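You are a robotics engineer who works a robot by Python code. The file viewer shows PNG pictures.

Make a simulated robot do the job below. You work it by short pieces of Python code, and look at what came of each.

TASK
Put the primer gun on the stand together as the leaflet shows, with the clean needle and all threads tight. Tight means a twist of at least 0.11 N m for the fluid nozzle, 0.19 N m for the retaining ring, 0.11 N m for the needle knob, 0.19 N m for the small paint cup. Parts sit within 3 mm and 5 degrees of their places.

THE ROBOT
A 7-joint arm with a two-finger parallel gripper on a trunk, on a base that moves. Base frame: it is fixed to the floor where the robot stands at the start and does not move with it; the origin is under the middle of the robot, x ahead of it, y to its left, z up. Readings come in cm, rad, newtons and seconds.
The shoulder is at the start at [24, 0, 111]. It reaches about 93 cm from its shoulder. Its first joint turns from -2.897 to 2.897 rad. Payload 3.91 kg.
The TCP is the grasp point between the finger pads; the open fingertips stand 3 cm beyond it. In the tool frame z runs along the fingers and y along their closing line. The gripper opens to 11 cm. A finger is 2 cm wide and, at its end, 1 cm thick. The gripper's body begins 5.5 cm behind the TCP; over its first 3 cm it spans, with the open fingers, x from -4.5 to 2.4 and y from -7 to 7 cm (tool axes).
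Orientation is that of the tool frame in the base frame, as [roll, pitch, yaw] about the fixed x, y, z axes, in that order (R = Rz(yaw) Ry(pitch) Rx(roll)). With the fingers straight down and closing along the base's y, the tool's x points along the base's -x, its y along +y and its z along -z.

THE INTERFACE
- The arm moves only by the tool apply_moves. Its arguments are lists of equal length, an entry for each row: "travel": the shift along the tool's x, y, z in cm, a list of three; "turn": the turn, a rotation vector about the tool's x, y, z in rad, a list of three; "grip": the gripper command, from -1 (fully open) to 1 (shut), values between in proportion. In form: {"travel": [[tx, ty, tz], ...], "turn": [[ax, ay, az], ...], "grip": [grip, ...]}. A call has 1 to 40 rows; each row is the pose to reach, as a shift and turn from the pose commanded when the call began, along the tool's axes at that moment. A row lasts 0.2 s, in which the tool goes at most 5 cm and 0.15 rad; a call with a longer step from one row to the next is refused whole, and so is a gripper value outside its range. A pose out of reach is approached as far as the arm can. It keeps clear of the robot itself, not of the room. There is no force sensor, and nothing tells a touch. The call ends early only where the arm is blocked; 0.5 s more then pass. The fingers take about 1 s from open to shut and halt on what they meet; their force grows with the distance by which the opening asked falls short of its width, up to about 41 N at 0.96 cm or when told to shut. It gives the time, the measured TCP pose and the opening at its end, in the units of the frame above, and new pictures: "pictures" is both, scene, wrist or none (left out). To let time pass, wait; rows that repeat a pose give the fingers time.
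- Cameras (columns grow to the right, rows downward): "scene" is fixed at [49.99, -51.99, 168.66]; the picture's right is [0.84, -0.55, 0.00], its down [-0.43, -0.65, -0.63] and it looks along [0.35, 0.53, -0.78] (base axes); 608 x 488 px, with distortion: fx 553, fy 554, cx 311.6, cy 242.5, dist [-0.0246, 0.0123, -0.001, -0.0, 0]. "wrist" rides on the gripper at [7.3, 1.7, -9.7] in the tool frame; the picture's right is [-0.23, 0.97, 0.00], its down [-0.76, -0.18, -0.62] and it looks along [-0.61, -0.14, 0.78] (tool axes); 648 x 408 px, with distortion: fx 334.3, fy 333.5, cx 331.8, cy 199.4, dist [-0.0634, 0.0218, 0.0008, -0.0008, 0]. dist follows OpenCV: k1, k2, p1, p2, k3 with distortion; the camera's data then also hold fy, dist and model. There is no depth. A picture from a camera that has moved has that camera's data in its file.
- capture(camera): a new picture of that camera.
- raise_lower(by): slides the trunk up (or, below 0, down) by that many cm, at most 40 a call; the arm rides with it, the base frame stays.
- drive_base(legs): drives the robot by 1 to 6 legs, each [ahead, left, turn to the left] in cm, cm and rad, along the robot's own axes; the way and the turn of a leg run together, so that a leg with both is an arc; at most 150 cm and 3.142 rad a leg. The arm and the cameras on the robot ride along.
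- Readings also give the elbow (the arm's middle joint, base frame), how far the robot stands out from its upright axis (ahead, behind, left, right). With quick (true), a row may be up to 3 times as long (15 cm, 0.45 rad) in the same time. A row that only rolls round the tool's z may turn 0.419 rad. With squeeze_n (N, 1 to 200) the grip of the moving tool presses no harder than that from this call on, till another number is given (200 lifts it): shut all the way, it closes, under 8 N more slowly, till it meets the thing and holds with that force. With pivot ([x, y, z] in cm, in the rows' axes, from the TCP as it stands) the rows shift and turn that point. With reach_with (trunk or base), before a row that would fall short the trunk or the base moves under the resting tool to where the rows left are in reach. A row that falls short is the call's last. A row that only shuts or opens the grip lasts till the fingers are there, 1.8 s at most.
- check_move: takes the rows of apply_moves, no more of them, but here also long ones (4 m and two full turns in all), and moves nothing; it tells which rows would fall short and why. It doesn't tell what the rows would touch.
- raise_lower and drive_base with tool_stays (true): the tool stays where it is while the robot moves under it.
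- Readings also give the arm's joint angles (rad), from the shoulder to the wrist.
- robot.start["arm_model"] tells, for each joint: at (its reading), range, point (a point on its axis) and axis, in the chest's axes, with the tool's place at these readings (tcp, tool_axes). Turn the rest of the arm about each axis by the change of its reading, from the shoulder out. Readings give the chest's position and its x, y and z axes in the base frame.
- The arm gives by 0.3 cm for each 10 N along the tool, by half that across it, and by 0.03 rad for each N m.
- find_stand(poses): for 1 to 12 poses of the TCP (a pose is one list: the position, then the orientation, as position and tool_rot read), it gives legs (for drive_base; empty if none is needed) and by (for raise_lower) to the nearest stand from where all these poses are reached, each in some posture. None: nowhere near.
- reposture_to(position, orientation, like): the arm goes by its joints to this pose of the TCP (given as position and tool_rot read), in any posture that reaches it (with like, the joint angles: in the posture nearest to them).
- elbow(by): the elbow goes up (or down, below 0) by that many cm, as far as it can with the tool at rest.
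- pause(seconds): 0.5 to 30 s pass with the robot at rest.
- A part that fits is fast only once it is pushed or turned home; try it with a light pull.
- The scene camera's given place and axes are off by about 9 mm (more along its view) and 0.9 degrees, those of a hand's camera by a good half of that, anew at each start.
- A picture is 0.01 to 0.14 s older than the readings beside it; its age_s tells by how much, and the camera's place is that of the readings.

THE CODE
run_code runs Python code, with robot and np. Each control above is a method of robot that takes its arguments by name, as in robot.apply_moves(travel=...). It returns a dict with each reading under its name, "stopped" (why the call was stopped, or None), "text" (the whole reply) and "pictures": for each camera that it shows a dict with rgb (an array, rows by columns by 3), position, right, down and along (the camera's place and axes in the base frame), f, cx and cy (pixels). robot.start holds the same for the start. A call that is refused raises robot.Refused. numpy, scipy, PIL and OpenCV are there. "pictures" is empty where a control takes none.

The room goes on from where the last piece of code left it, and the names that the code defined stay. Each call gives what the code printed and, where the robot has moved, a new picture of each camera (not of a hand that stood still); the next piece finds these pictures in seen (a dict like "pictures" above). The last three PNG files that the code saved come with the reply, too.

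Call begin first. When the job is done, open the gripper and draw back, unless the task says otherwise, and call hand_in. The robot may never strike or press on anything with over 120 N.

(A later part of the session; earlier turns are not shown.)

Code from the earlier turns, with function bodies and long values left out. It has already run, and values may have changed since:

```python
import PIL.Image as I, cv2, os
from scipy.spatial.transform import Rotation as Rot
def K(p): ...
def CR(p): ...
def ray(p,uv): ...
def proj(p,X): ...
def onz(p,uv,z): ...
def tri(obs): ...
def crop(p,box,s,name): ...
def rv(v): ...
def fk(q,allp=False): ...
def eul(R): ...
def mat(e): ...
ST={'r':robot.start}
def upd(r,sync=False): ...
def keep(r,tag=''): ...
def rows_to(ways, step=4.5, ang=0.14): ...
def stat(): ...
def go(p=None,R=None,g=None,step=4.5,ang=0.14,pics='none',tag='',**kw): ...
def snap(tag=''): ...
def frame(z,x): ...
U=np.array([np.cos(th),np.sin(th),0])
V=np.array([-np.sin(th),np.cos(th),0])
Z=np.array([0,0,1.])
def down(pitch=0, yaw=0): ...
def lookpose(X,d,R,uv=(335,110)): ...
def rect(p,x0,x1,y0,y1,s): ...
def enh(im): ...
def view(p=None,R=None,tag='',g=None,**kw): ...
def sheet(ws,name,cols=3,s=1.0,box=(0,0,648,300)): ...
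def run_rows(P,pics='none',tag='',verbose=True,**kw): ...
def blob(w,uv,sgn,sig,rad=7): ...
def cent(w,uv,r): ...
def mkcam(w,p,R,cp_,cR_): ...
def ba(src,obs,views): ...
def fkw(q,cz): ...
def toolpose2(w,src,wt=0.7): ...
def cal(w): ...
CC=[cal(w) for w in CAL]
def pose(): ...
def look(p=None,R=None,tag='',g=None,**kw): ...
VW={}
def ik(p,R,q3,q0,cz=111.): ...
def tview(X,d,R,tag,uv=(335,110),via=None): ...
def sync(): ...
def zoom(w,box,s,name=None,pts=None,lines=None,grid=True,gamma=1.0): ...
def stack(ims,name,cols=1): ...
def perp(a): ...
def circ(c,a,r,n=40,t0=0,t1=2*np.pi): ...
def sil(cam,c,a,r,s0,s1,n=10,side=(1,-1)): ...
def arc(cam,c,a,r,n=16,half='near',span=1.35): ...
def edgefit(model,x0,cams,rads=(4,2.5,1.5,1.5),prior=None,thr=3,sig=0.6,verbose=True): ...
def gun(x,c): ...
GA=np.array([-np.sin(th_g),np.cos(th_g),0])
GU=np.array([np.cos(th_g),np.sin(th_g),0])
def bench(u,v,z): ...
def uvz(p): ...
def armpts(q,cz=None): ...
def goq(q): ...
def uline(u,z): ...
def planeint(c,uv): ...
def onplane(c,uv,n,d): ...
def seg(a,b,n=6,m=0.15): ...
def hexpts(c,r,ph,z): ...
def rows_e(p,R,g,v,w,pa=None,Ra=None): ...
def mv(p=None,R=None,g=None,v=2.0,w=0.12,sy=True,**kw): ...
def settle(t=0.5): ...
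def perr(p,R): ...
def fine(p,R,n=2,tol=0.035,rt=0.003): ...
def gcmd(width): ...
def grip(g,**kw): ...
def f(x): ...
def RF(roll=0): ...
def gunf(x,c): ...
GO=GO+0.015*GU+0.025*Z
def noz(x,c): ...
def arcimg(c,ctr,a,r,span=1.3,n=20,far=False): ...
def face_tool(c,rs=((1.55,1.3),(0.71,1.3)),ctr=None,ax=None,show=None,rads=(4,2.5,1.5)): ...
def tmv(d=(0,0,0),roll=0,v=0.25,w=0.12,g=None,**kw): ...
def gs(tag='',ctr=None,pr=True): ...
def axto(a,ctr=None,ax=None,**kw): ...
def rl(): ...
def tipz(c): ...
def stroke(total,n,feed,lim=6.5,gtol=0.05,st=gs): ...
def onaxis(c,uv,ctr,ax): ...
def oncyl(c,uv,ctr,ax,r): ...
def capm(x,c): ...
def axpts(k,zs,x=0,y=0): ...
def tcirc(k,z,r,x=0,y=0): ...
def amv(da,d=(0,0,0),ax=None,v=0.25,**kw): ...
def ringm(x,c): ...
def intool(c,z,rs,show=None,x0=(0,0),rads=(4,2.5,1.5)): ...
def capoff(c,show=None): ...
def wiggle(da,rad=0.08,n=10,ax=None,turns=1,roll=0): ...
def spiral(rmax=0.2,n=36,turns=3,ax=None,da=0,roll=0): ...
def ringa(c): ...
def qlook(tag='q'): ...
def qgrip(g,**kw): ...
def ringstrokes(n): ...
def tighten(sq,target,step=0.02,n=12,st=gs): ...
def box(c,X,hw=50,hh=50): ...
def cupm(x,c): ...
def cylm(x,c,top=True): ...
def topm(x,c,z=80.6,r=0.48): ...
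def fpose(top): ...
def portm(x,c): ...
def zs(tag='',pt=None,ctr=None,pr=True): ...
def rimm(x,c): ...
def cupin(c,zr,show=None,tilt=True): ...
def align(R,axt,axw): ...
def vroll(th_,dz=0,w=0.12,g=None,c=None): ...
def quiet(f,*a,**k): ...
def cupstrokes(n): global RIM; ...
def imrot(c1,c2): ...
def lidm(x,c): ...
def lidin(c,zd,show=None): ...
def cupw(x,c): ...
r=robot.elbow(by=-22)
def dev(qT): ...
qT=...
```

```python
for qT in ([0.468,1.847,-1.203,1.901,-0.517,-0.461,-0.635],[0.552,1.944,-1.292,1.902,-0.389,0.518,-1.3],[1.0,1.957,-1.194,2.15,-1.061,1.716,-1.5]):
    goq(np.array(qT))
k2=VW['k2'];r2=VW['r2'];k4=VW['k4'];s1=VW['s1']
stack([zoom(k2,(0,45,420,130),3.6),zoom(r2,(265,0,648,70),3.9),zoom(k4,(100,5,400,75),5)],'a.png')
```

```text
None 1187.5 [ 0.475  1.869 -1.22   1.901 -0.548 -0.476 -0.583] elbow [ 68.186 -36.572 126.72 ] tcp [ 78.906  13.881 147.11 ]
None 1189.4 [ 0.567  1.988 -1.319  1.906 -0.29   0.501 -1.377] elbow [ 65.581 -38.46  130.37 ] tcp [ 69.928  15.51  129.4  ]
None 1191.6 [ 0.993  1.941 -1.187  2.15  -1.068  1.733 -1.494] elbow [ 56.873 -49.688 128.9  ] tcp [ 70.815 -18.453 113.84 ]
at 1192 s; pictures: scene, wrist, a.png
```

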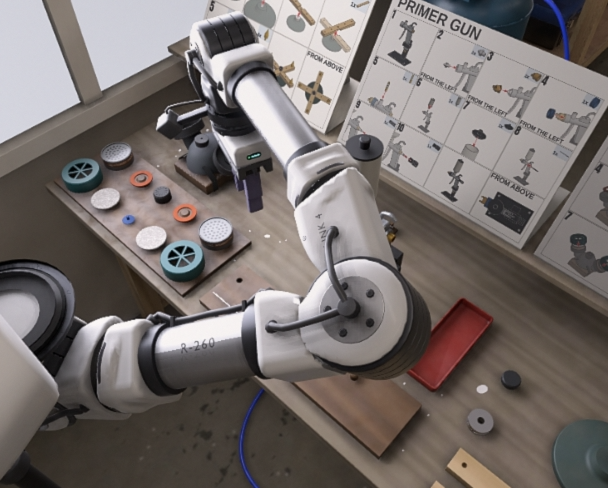

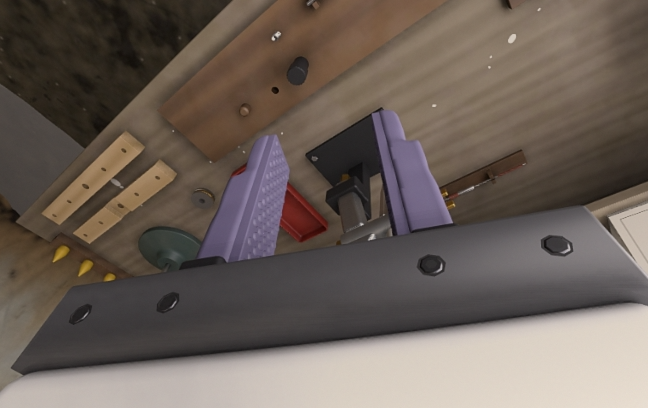

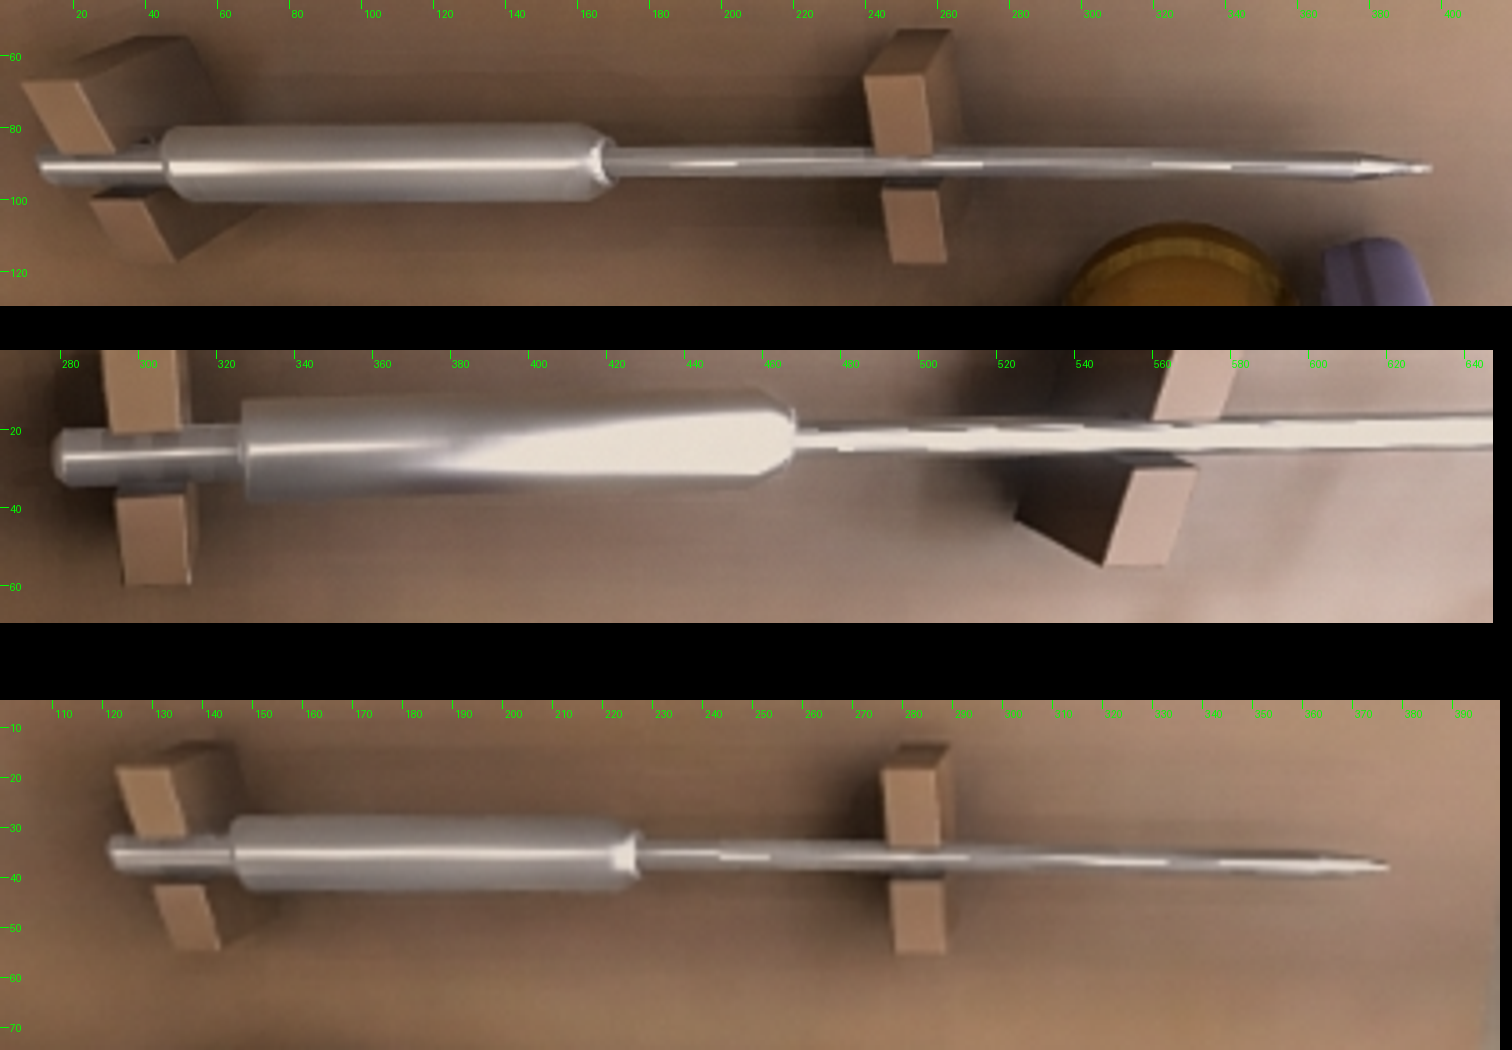

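```python
E,e=tri([(k2,(11,90.5)),(r2,(279,27)),(k4,(122,35)),(s1,(427.5,42.5))]);print('tail end',uvz(E),e)
Tp,e=tri([(k2,(397,91.3)),(k4,(377.3,37.8)),(VW['k1'],(393,72)),(VW['n2'],(450,16.5))]);print('tip',uvz(Tp),e)
def ndl(x,c):
    o=bench(x[0],uvz(E)[1],x[1]);ax=V+U*x[2]+Z*x[3];ax/=np.linalg.norm(ax)
    L=sil(c,o,ax,x[4],2.0,5.6,14)
    if c['tag'] not in('s1',): L+=sil(c,o,ax,x[5],6.7,8.6,8)
    if c['tag'] not in('s1','r2'): L+=sil(c,o,ax,x[5],10.6,13.6,12)
    return L
cs=[k2,k4,r2,s1,VW['k1'],CC[0],CC[2],CC[3],CC[4],CC[9],CC[10],CC[16]]
xn=edgefit(ndl,[uvz(E)[0],E[2],0,0,0.4,0.17],cs,rads=(2.5,1.5,1.2))
NE=bench(xn[0],uvz(E)[1],xn[1]);NA=V+U*xn[2]+Z*xn[3];NA/=np.linalg.norm(NA)
for n,c,uv in [('tail',r2,(278,27)),('shoulder',r2,(326.7,25)),('shoulder',k4,(146.5,35)),('cone start',k4,(222,35)),('cone end',k4,(227.5,35.5)),('taper',k2,(377,91)),('tip',k2,(397.5,91.3)),('tip',k4,(377.5,37.8))]: print(n,onaxis(c,uv,NE,NA))
print('rest',uvz(tri([(k2,(6,67)),(k4,(122.5,17.7))])[0]),uvz(tri([(k2,(21,67)),(k4,(133.3,17.7))])[0]),uvz(tri([(k2,(240,65.5)),(k4,(276,18.3))])[0]))
SP,e=tri([(s1,(358.2,52.5)),(VW['s3'],(449,25)),(r2,(115,59)),(VW['r1'],(157,16))][:3]);print('spring',uvz(SP),e)
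KN,e=tri([(s1,(360,122)),(VW['c1'],(487.5,62)),(VW['c3'],(524,89.5))]);print('knob',uvz(KN),e)
```

```text
tail end [ 67.797 -22.342  79.087] [array([ 2.1, -0.5]), array([-2.2, -1.4]), array([-0.8,  0.3]), array([0.7, 0.6])]
tip [67.819 -7.502 79.017] [array([1.7, 0.3]), array([-0.6,  0.7]), array([-0.3, -1.1]), array([-0.,  0.])]
fit [67.797 79.05  -0.005  0.011  0.377  0.061] med 0.34344665068193053 n 537 / 752
tail (np.float64(0.030188643053801884), np.float64(0.05120956879980993))
shoulder (np.float64(1.6449456072838746), np.float64(0.046922091595376525))
shoulder (np.float64(1.4933983092209306), np.float64(0.0021653703727301478))
cone start (np.float64(5.936336562766894), np.float64(0.0037916526261222044))
cone end (np.float64(6.253140292718781), np.float64(0.021340015389881384))
taper (np.float64(13.992506429350138), np.float64(0.01431344497785087))
tip (np.float64(14.753617446492761), np.float64(0.009770788470733864))
tip (np.float64(14.857914481803785), np.float64(0.01262575367947491))
rest [ 66.806 -21.706  79.487] [ 66.773 -21.025  79.624] [ 66.741 -13.154  79.698]
spring [ 68.403 -27.971  79.41 ] [array([0.1, 1. ]), array([-0.3,  0.7]), array([-0.6, -4.1])]
knob [ 73.139 -27.936  82.287] [array([0.1, 0.9]), array([ 0.6, -0.4]), array([-0.8, -0.9])]
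at 1192 s; pictures: none, as the robot has not moved
```

```python
xn=edgefit(ndl,[67.8,79.05,0,0,0.4,0.175],cs,rads=(1.5,1.0,1.0),prior=lambda x:np.array([(x[4]-0.4)*1000,(x[5]-0.175)*1000]))
print('pin top',*[uvz(k) if i==0 else k for i,k in enumerate(tri([(VW['fr1'],(348,45)),(VW['s3'],(22,221))]))])
def RB(roll=0): return frame(GA,Z)@rv([0,0,roll])
GB=GO-GA*11.19
for a_ in (3,8,14):
    for q3 in (-1.2,-1.5):
        q,c_,el=ik(GB-GA*a_,RB(0),q3,np.array([1.2,1.3,q3,1.3,-0.4,1.4,-1.5]),113);print(a_,q,uvz(el))
```

```text
fit [67.761 79.14   0.002 -0.002  0.383  0.132] med 0.3009676167491803 n 389 / 754
pin top [ 88.895 -78.651  84.542] [array([1.1, 1.9]), array([-1.4,  3.3])]
3 [ 1.067  1.044 -1.2    1.111 -0.627  1.651 -1.512] [ 54.201 -50.223  96.025]
3 [ 1.11   1.214 -1.5    1.111 -0.351  1.569 -1.666] [ 54.198 -52.703 100.674]
8 [ 1.046  1.11  -1.2    0.931 -0.584  1.776 -1.575] [ 55.282 -50.734  98.147]
8 [ 1.08   1.25  -1.5    0.931 -0.32   1.713 -1.707] [ 55.237 -52.524 101.896]
14 [ 0.951  1.211 -1.2    0.586 -0.547  1.979 -1.686] [ 58.494 -49.878 101.528]
14 [ 0.972  1.297 -1.5    0.586 -0.286  1.943 -1.773] [ 58.481 -50.681 103.515]
at 1192 s; pictures: none, as the robot has not moved
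```

```python
def RT(t): return frame(V*np.sin(t)-Z*np.cos(t),Z+V*0.01 if t>0.05 else V)
def RG(t): return frame(GA*np.sin(t)-Z*np.cos(t),Z if t>0.05 else GA)
mv(bench(72,-36,108),RT(0.1),g=gcmd(6),v=2.0)
r=robot.raise_lower(by=-3,tool_stays=True);upd(r,True);sync()
mv(bench(84,-43,102),RG(1.0),v=2.0);print(ST['q'],uvz(np.array(ST['r']['elbow'])))
mv(GB-GA*6.5,RB(0),v=1.2);fine(GB-GA*6.5,RB(0),n=1);print(uvz(np.array(ST['r']['elbow'])))
b1=look(tag='b1')
mv(GB-GA*6.5,RB(-1.1),w=0.12);b2=look(tag='b2');print(uvz(np.array(ST['r']['elbow'])))
stack([zoom(k,(285,65,375,150),9,lines=[circ(GB,GA,0.7,24),circ(GB+GA,GA,1.25,30)]) for k in (b1,b2)],'a.png',2)
```

```text
[ 1.306  1.395 -1.319  1.372 -0.791  1.669 -1.391] [ 48.665 -57.585 106.22 ]
fine [-0.041  0.042 -0.022] [ 0.155 -1.223 -1.208] q [ 1.072  1.117 -1.234  1.016 -0.555  1.714 -1.55 ] cz 111.87
[ 54.585 -51.069  96.96 ]
b1 t 1202.1 P [ 96.693 -15.085  96.02 ] P-cmd [-0.048 -0.104 -0.024] rot [-4.939  2.294 -3.149] gap 6.05 q [ 1.072  1.117 -1.234  1.016 -0.555  1.714 -1.55 ] cz 111.87
b2 t 1205.4 P [ 96.767 -15.05   95.978] P-cmd [ 0.027  0.052 -0.063] rot [3.436 0.787 4.475] gap 6.05 q [ 1.019  1.031 -1.028  1.011 -0.721  1.778 -2.562] cz 111.67
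[ 55.262 -49.726  94.91 ]
at 1205 s; pictures: scene, wrist, a.png
```

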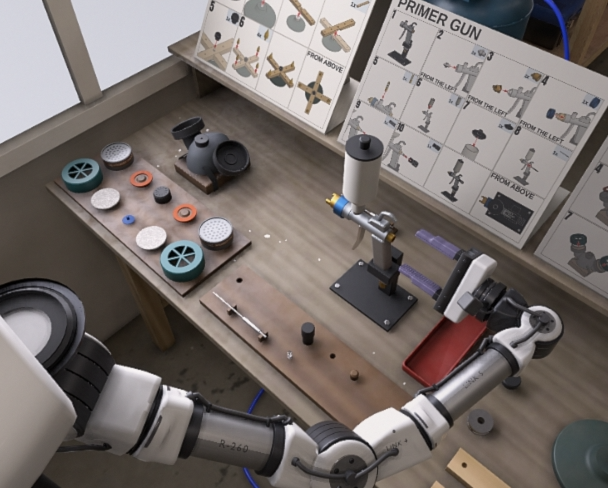

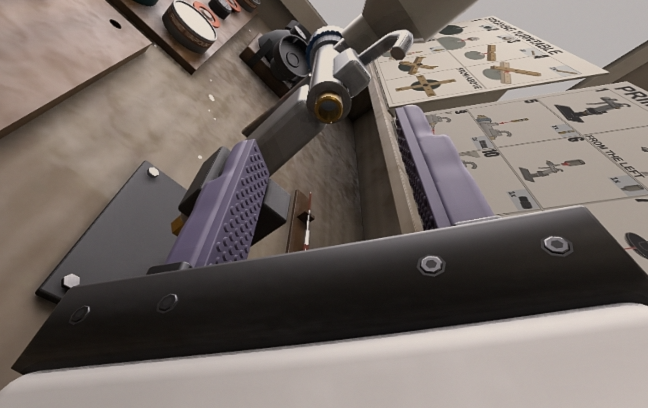

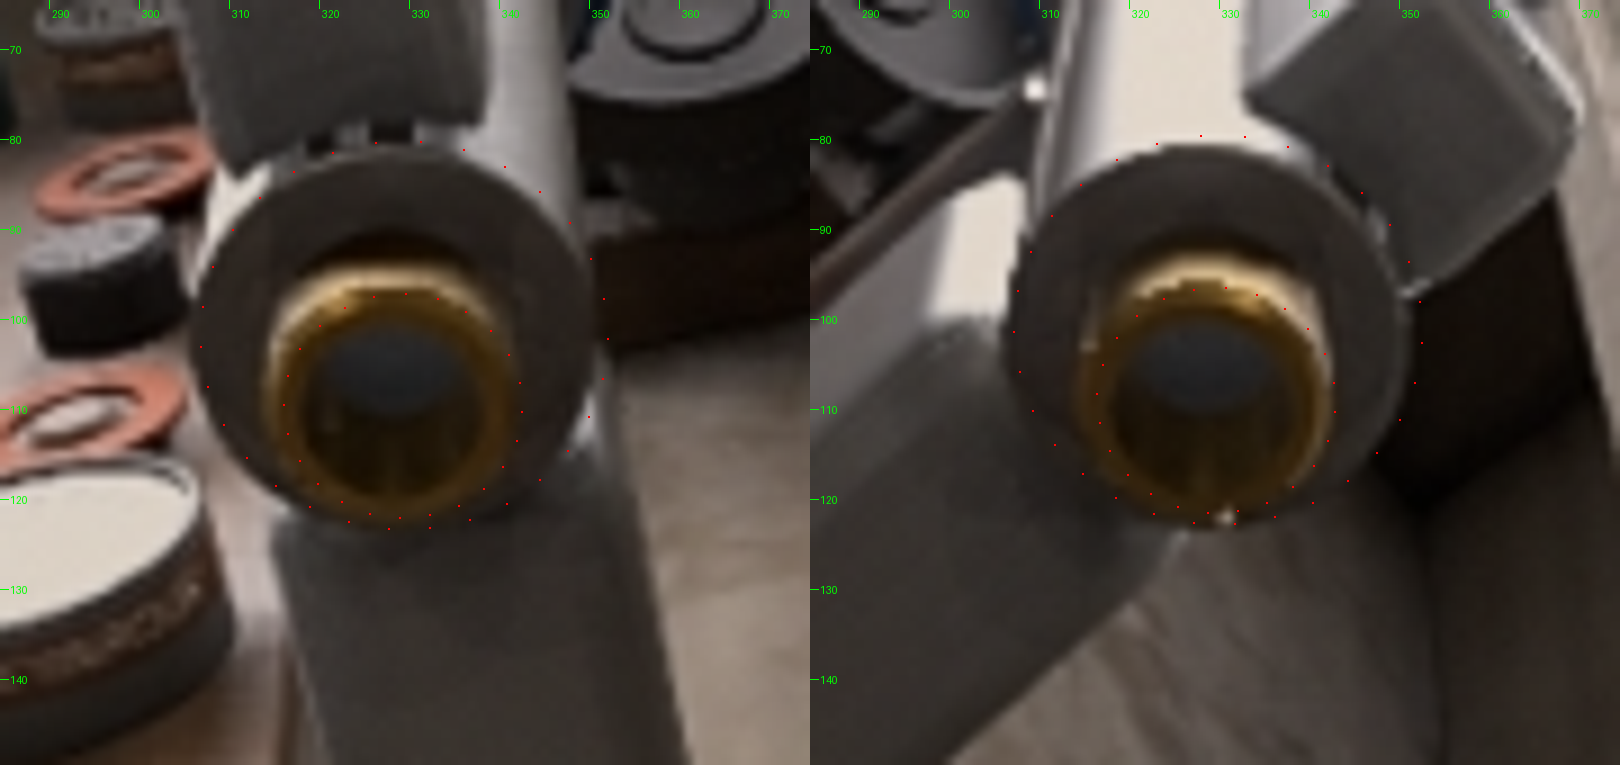

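```python
import inspect
print([k for k in VW.keys()][-25:])
ims=[]
for t in ['b1','b2']:
    c=VW[t];print(t,uvz(c['P']),(c['P']-GB)@GA, c['R'].T@(GB-c['P']))
    ims.append(zoom(c,box(c,GB,45,45),8,lines=[circ(GB,GA,0.72,30),circ(GB,GA,0.5,30)]))
stack(ims,'a.png',2)
I.fromarray(VW['b2']['rgb']).save('b.png')
```

```text
['f3', 'f4', 'f5', 'f6', 'f7', 'f8', 'f9', 'f10', 'c1', 'c2', 'c3', 'c4', 'c5', 'c6', 'c7', 'c8', 'l1', 'l2', 'l3', 'l4', 'l5', 'l6', 'l10', 'b1', 'b2']
b1 [ 89.839 -38.807  96.02 ] -6.4706007611890035 [0.022 0.03  6.471]
b2 [ 89.92  -38.793  95.978] -6.456517734095538 [0.058 0.06  6.456]
at 1205 s; pictures: a.png, b.png
```

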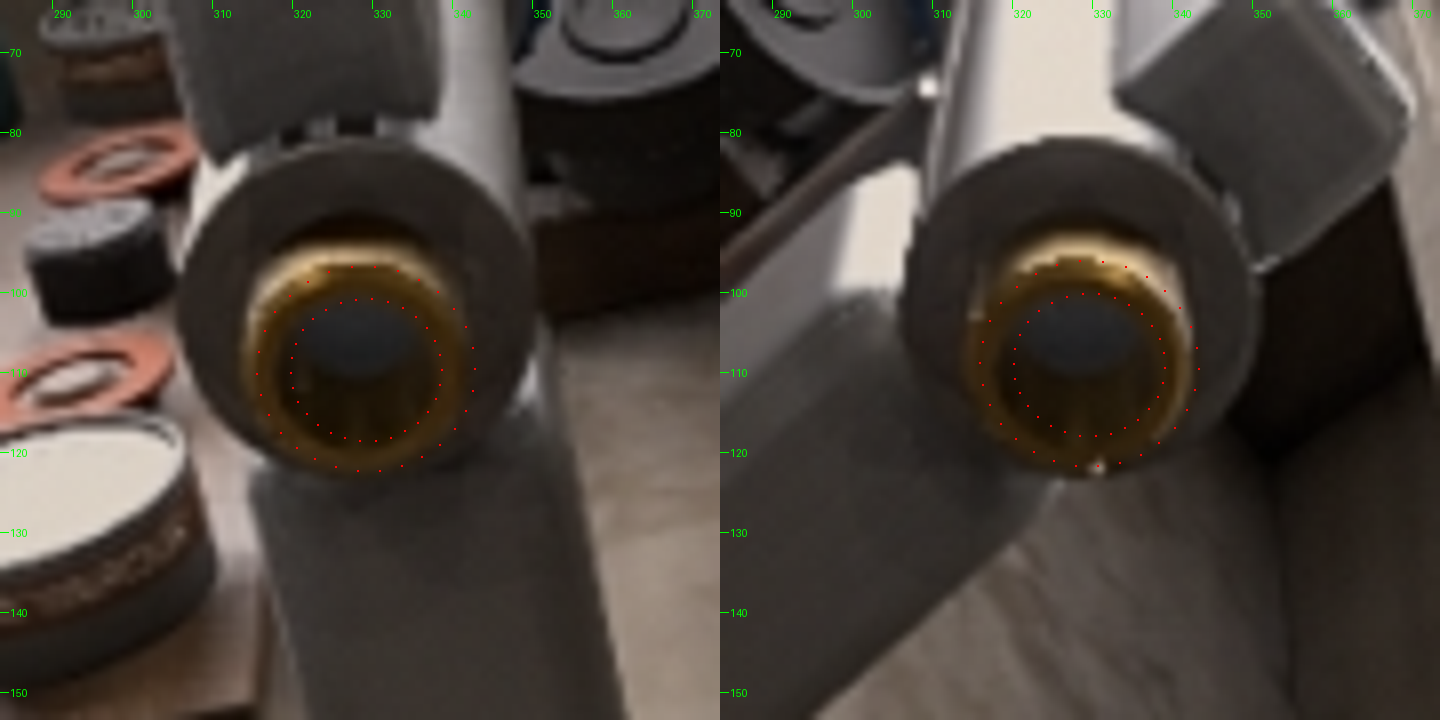

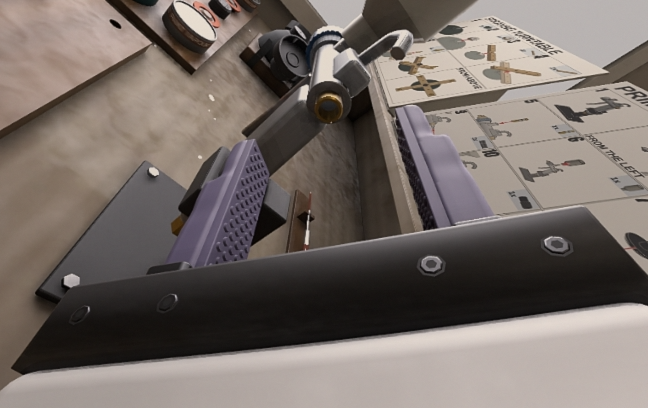

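```python
def bm(x,c):
    C=GB+x[0]*GU+x[1]*Z+x[2]*GA
    return [arc(c,C,GA,x[3],16,'far',1.5),arc(c,C,GA,x[4],16,'far',1.5),arc(c,C,GA,x[4],12,'near',1.2),arc(c,C+GA*x[5],GA,x[6],20,'near',1.6),arc(c,C+GA*x[5],GA,x[3],12,'near',1.0)]
cs=[VW['b1'],VW['b2']]
xb=edgefit(bm,[-0.05,0,0,0.73,0.54,1.0,1.2],cs,rads=(2.5,1.5,1.2),thr=2)
stack([zoom(c,box(c,GB,35,35),10,lines=bm(xb,c),gamma=0.6) for c in cs],'a.png',2)
```

```text
fit [-0.024 -0.041  0.236  0.745  0.643  0.548  1.281] med 0.2647478041860795 n 90 / 152
at 1205 s; pictures: a.png
```

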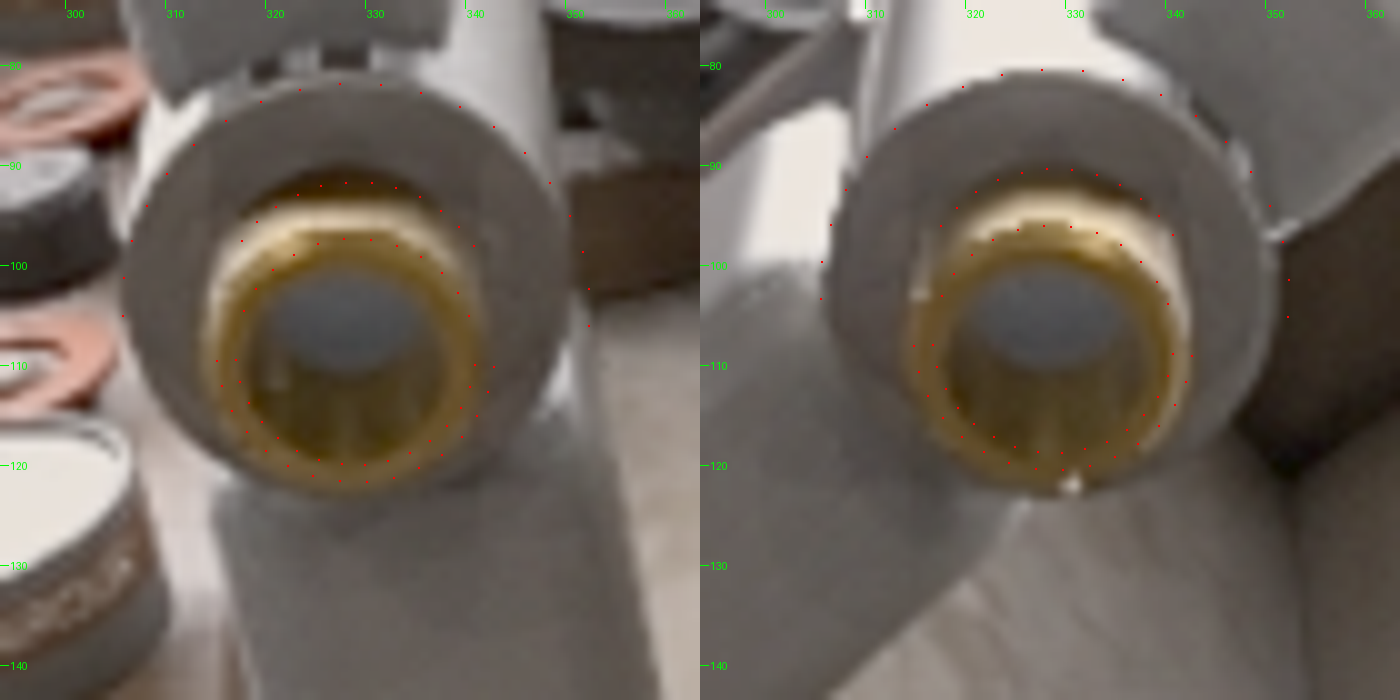

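```python
mv(GB-GA*7.5,RB(0),v=1.0,w=0.14)
mv(bench(84,-43,102),RG(1.0),v=2.0)
mv(bench(72,-36,104),RT(0.61),v=2.0)
print(ST['q'])
Rn=RT(0.61)
c=look(bench(68,-22,90),Rn,'n10')
I.fromarray(c['rgb']).resize((1296,816),I.BICUBIC).save('a.png')
```

```text
[ 1.578  1.58  -1.318  2.025 -0.915  1.508 -1.068]
n10 t 1214.1 P [71.247 -4.242 89.875] P-cmd [-0.095  0.036 -0.125] rot [-0.484 -3.136 -1.224] gap 6.05 q [ 1.489  1.447 -1.667  2.37  -1.316  1.134 -0.775] cz 111.27
at 1214 s; pictures: scene, wrist, a.png
```

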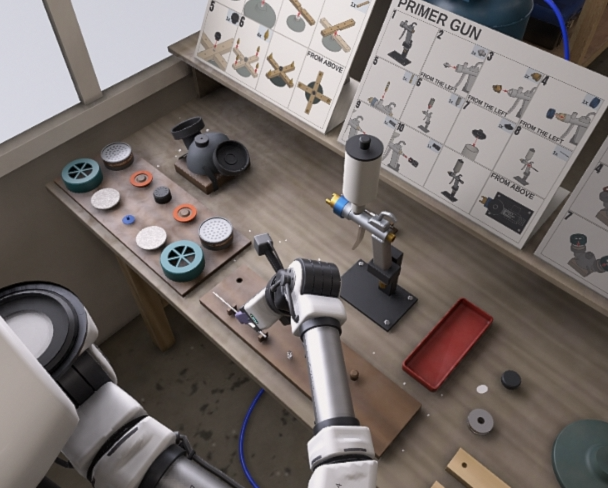

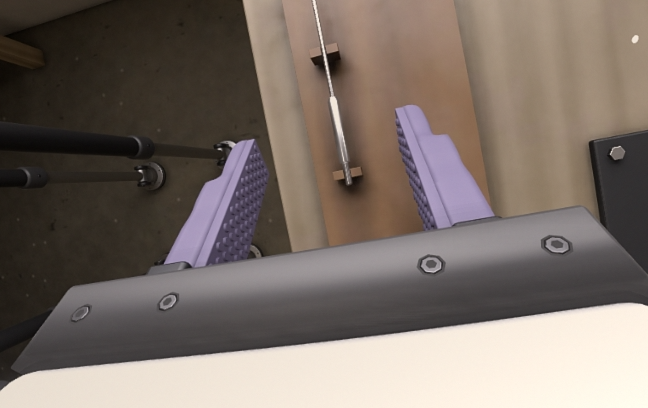

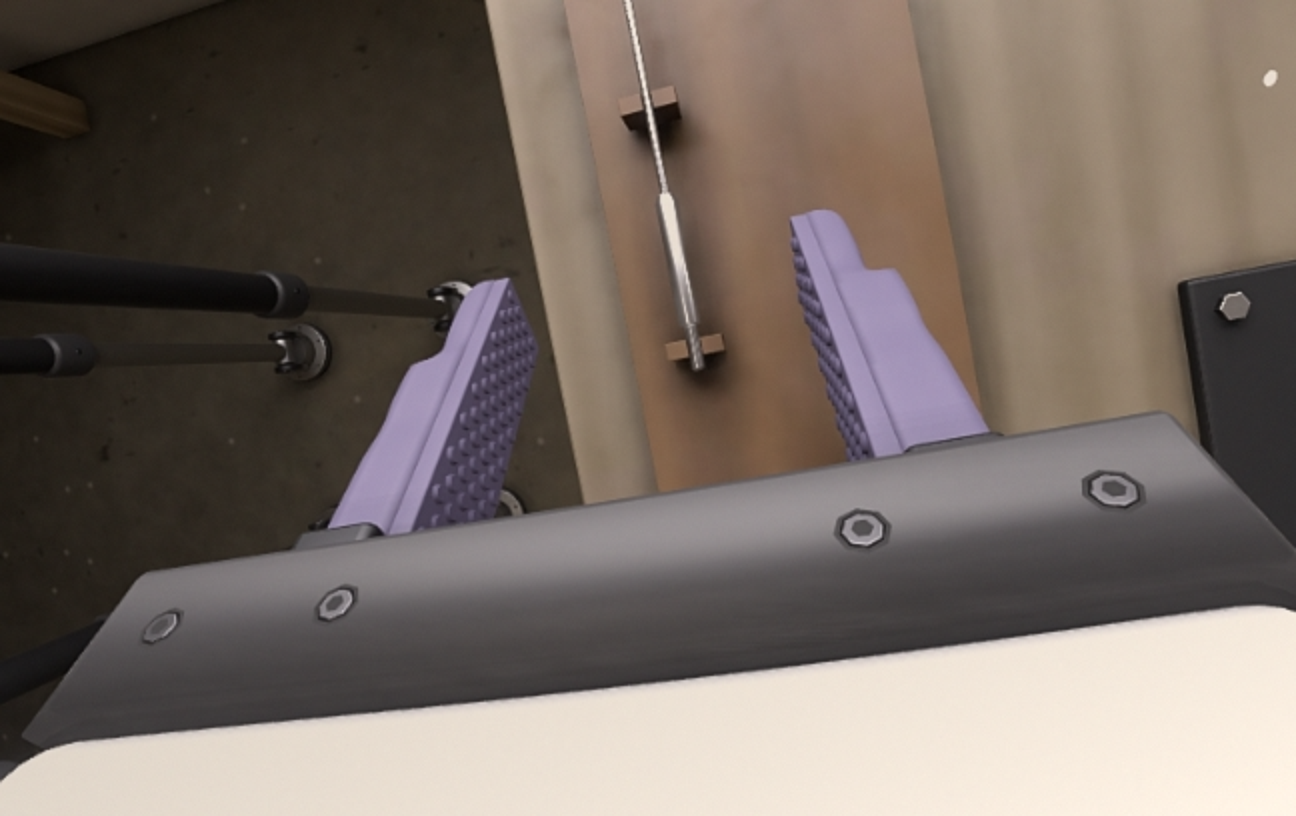

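```python
for t,p in [('n11',bench(75,-16.5,88)),('n12',bench(60,-16.5,88)),('n13',bench(67.8,-15.5,87))]:
    mv(p,Rn,v=1.5);look(tag=t)
stack([I.fromarray(VW[t]['rgb']) for t in ['n11','n12','n13']],'a.png',2)
print(xn)
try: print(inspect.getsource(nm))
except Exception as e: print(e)
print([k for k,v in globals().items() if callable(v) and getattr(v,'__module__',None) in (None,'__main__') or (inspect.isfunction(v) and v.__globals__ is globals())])
```

```text
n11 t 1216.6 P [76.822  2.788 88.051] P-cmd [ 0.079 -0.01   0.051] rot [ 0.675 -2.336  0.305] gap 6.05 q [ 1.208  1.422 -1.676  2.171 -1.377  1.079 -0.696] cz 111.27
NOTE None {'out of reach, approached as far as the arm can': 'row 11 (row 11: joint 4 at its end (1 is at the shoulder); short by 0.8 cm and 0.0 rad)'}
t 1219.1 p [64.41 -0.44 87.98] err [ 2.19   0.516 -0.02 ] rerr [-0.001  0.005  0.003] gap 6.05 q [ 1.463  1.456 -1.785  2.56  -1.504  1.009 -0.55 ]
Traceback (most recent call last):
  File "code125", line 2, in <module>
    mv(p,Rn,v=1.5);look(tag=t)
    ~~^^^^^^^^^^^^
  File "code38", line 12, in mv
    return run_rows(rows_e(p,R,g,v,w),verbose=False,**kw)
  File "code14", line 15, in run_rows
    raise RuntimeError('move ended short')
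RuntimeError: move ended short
at 1219 s; pictures: scene, wrist
```

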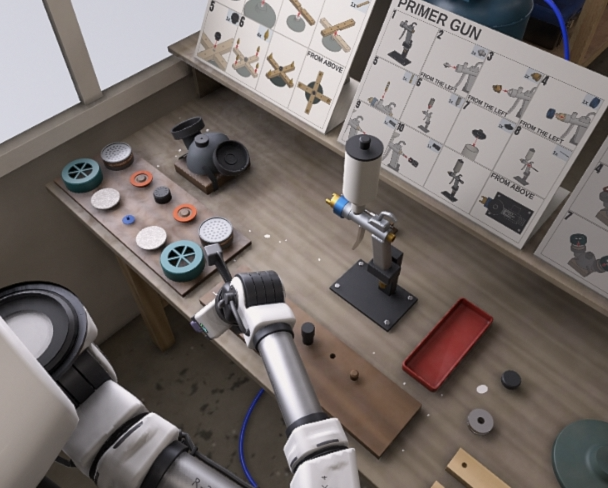

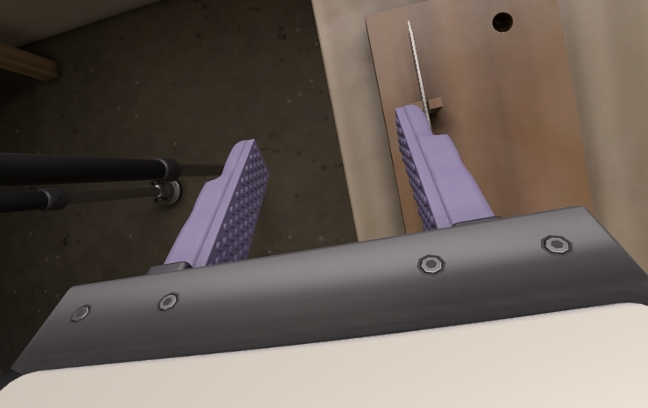

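```python
sync();grip(gcmd(1.6))
look(tag='n12')
for t,p in [('n13',bench(63,-20.5,88)),('n14',bench(75,-19,88)),('n15',bench(70.5,-17,87))]:
    mv(p,Rn,v=1.5);look(tag=t)
stack([I.fromarray(VW[t]['rgb']) for t in ['n12','n13','n14','n15']],'a.png',2)
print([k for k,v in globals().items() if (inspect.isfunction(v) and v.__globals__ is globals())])
```

```text
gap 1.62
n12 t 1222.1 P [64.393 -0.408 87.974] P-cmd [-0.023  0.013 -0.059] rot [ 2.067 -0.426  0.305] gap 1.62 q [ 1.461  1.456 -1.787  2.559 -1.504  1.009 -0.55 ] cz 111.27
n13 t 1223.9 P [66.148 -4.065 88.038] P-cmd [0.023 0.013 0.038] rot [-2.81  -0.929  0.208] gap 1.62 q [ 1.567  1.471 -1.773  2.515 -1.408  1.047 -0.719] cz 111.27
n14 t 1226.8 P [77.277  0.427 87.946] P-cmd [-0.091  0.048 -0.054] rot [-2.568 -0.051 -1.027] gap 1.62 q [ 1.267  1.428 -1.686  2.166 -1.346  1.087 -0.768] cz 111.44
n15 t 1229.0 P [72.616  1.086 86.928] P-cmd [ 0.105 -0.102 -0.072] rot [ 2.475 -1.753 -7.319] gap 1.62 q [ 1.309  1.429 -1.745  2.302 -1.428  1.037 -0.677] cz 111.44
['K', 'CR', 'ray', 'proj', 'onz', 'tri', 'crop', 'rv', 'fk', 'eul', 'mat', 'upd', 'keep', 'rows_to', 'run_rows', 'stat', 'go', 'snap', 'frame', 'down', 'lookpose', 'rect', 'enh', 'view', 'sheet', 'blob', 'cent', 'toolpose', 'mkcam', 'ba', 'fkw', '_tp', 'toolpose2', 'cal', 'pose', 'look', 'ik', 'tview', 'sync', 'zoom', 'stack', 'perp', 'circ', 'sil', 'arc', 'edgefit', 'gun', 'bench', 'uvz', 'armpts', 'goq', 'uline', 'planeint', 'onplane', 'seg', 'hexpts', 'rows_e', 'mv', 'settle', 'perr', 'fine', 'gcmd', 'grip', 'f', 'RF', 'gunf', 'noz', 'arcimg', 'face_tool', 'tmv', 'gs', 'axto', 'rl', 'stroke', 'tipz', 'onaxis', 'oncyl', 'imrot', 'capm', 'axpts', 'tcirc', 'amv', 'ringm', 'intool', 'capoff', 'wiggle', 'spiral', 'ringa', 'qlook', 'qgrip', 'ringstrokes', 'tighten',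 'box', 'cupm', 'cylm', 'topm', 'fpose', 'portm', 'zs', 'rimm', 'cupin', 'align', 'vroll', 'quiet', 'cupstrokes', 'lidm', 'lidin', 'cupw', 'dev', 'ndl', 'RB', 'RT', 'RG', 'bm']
at 1229 s; pictures: scene, wrist, a.png
```

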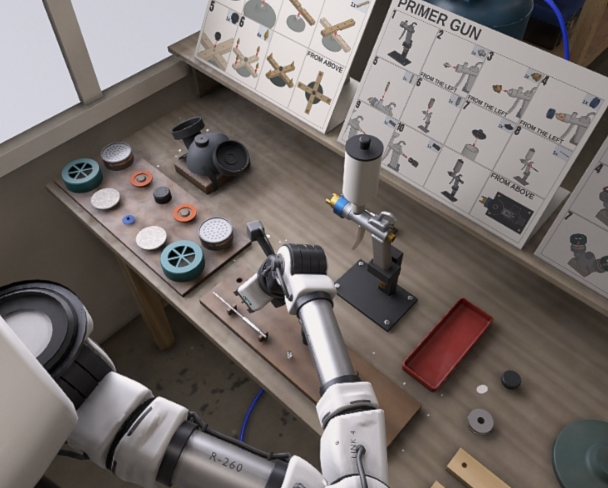

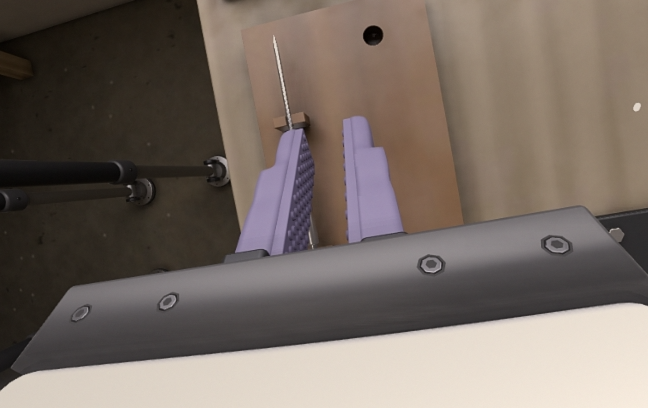

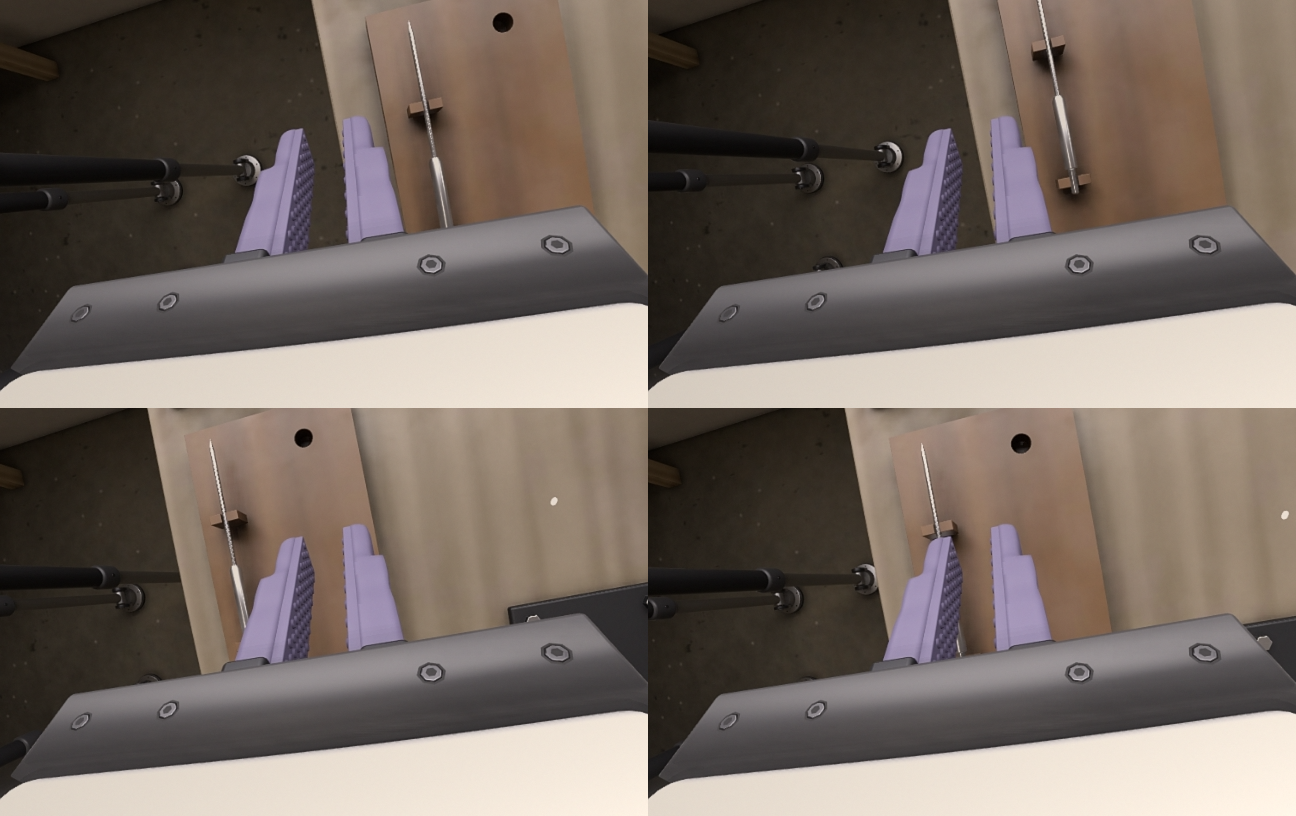

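```python
mv(bench(77,-21,87.5),Rn,v=1.5);look(tag='n16')
cs=[VW[t] for t in ['n10','n12','n13','n14','n16']]
ims=[]
for c in cs:
    m=proj(c,NE+NA*7)[0]
    ims.append(zoom(c,(int(m[0]-35),0,int(m[0]+35),230),4,pts=[NE+NA*s for s in (0,1.5,6.25,14.8)]))
stack(ims,'a.png',5)
```

```text
n16 t 1231.4 P [79.77  -1.094 87.451] P-cmd [-0.035 -0.037 -0.049] rot [2.912 5.128 3.07 ] gap 1.62 q [ 1.267  1.421 -1.681  2.079 -1.3    1.117 -0.859] cz 111.44
at 1231 s; pictures: scene, wrist, a.png
```

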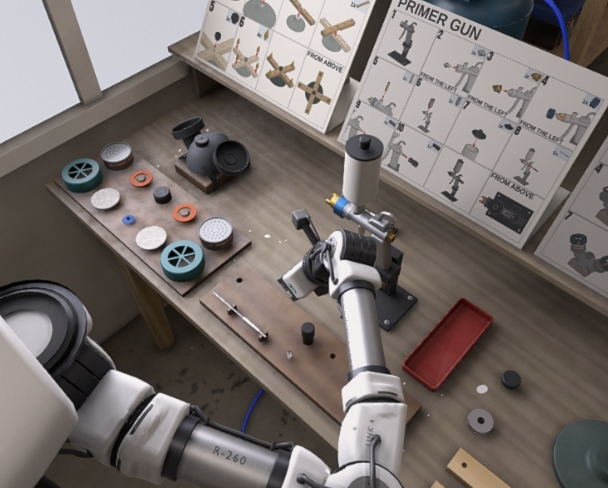

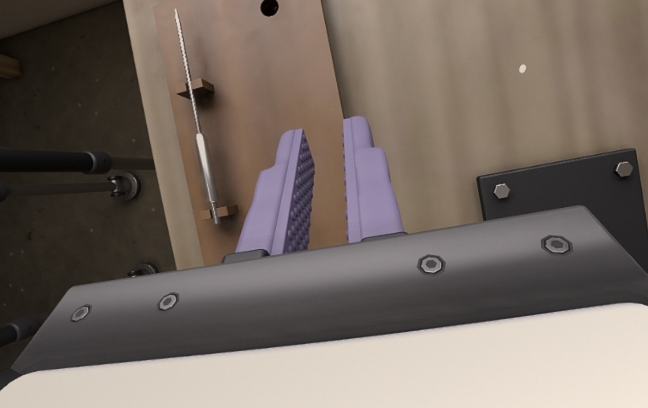

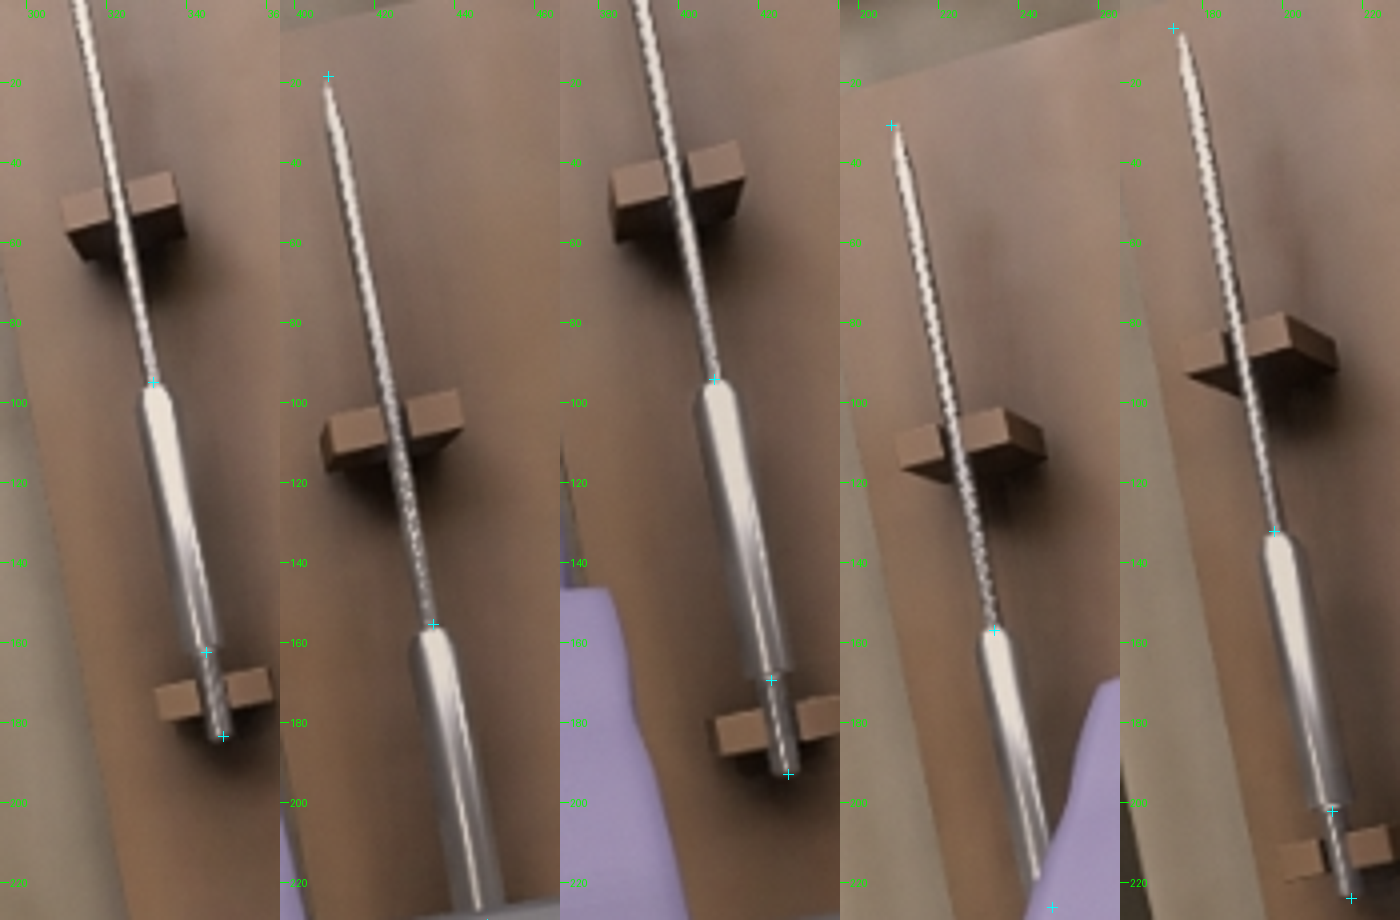

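```python
O={'tip':dict(n12=(408.2,20.5),n14=(209.4,30.5),n16=(174.7,7.5)),
'cone':dict(n10=(331.7,95.3),n12=(434.5,156.3),n13=(409.2,94),n14=(233.8,156),n16=(198.3,132.5)),
'sh':dict(n10=(344.8,161.3),n13=(423,167.8),n16=(211.8,200.7)),
'tail':dict(n10=(349.3,183.2),n13=(427.3,192.5),n16=(216.9,223))}
NP={}
for k,o in O.items():
    X,res=tri([(VW[t],np.array(u)) for t,u in o.items()]);NP[k]=X;print(k,uvz(X),res)
def nd2(x,c):
    o=bench(x[0],-22.3,x[1]);ax=V+U*x[2]+Z*x[3];ax/=np.linalg.norm(ax)
    t=c['tag'];L=[]
    L+=sil(c,o,ax,x[4],3.0 if t in('n14','n12') else 1.8,5.6,14)+sil(c,o,ax,x[5],6.7,8.4,8)
    L+=sil(c,o,ax,x[5],10.4,13.5 if t not in('n10','n13') else 12.5,14)
    return L
xn2=edgefit(nd2,[67.78,79.07,0,0,0.39,0.15],cs,rads=(2,1.3,1.0),thr=3)
```

```text
tip [67.728 -7.509 79.034] [array([ 0. , -1.1]), array([0.4, 1.2]), array([-0.2, -0.1])]
cone [ 67.756 -16.082  79.102] [array([ 0.1, -0.3]), array([ 0.1, -0.9]), array([-0.3,  0.2]), array([0.3, 1. ]), array([-0.2, -0.1])]
sh [ 67.78  -20.735  79.123] [array([-0.1, -0.2]), array([0. , 0.1]), array([0.1, 0.2])]
tail [ 67.788 -22.287  79.06 ] [array([-0.2, -0.2]), array([ 0.1, -0.3]), array([0.2, 0.5])]
fit [67.832 79.219 -0.008 -0.014  0.195  0.078] med 0.22667155431393934 n 326 / 360
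at 1231 s; pictures: none, as the robot has not moved
```

```python
NA=V-0.004*U-0.004*Z;NA/=np.linalg.norm(NA);NE=bench(67.787,-22.29,79.10)
TL=0.53;PP=np.array([0,0,2.25])
Rn=align(RT(TL),RT(TL).T@V,NA);Png=NE+NA*3.25-Rn@PP
def chk(L):
    p0,R0=ST['cp'],ST['cR']
    r=robot.check_move(travel=[(R0.T@(p-p0)).tolist() for p,R in L],turn=[Rot.from_matrix(R0.T@R).as_rotvec().tolist() for p,R in L],grip=[0]*len(L));print(r['text'][:600])
Rg=RG(TL);sync()
chk([(Png+Z*4,Rn),(Png,Rn),(Png+Z*12,Rn),(bench(78,-45,100),Rg),(GB-GA*14-Rg@PP,Rg),(GB-GA*1.3-Rg@PP,Rg)])
mv(Png+Z*7,Rn,g=gcmd(2.2),v=1.5);mv(Png+Z*3,Rn,v=0.6);fine(Png+Z*3,Rn)
c=look(tag='n17')
zoom(c,(260,0,400,240),4,'a.png',pts=[NE+NA*s for s in (0,1.55,3.25,6.2)])
```

```text
every row is in reach
fine [-0.038  0.028  0.077] [ 0.505 -2.884 -0.349] q [ 1.4    1.454 -1.831  2.367 -1.518  1.045 -0.682] cz 111.29
n17 t 1238.9 P [70.63  -2.536 84.111] P-cmd [-0.072  0.019  0.007] rot [-0.365  4.884 -2.156] gap 2.17 q [ 1.4    1.454 -1.831  2.367 -1.518  1.045 -0.682] cz 111.29
at 1239 s; pictures: scene, wrist, a.png
```

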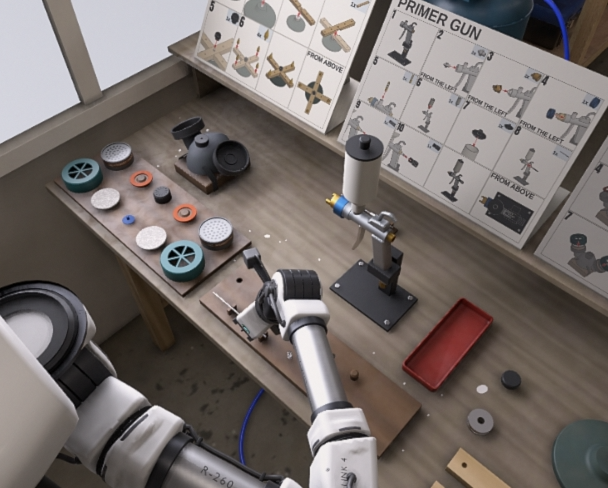

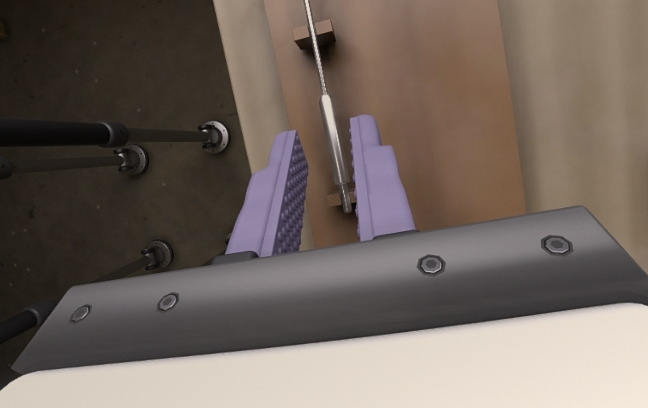

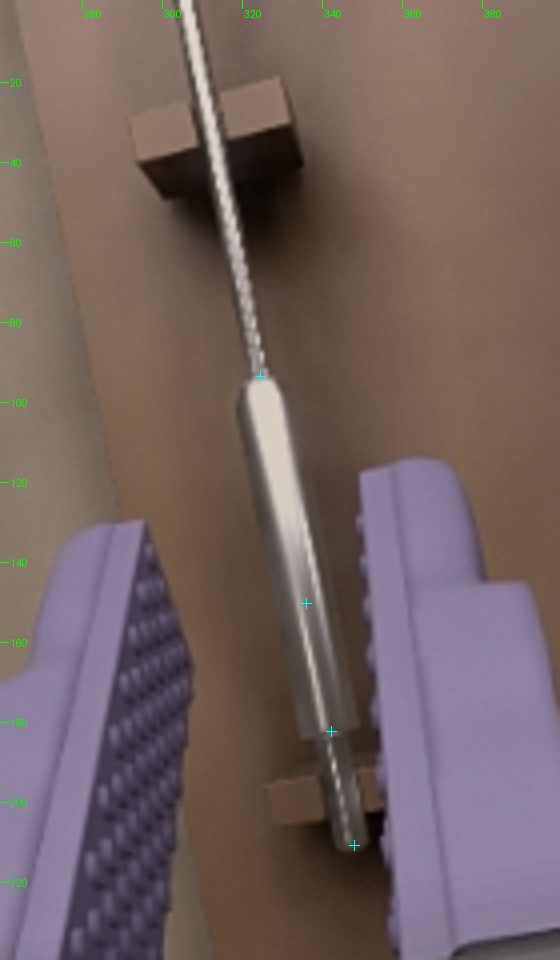

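```python
mv(Png+Z*1.0,Rn,v=0.35,sy=False);fine(Png+Z*1.0,Rn)
mv(ST['cp']-Z*1.0,sy=False,v=0.25);fine(Png,Rn,n=3)
c=look(tag='n18');print(c['P']-Png)
zoom(c,(260,0,400,240),4,'a.png',pts=[NE+NA*s for s in (0,1.55,3.25,6.2)])
```

```text
fine [-0.132 -0.08  -0.084] [-1.411 -1.342  0.067] q [ 1.4    1.433 -1.887  2.349 -1.564  1.023 -0.696] cz 111.29
fine [0.013 0.004 0.018] [-0.047 -1.183 -0.277] q [ 1.395  1.422 -1.908  2.335 -1.581  1.012 -0.703] cz 111.29
n18 t 1248.0 P [70.695 -2.549 81.068] P-cmd [-0.067  0.059 -0.1  ] rot [-2.9    3.412 -4.397] gap 2.17 q [ 1.395  1.422 -1.908  2.335 -1.581  1.012 -0.703] cz 111.29
[0.025 0.013 0.035]
at 1248 s; pictures: scene, wrist, a.png
```

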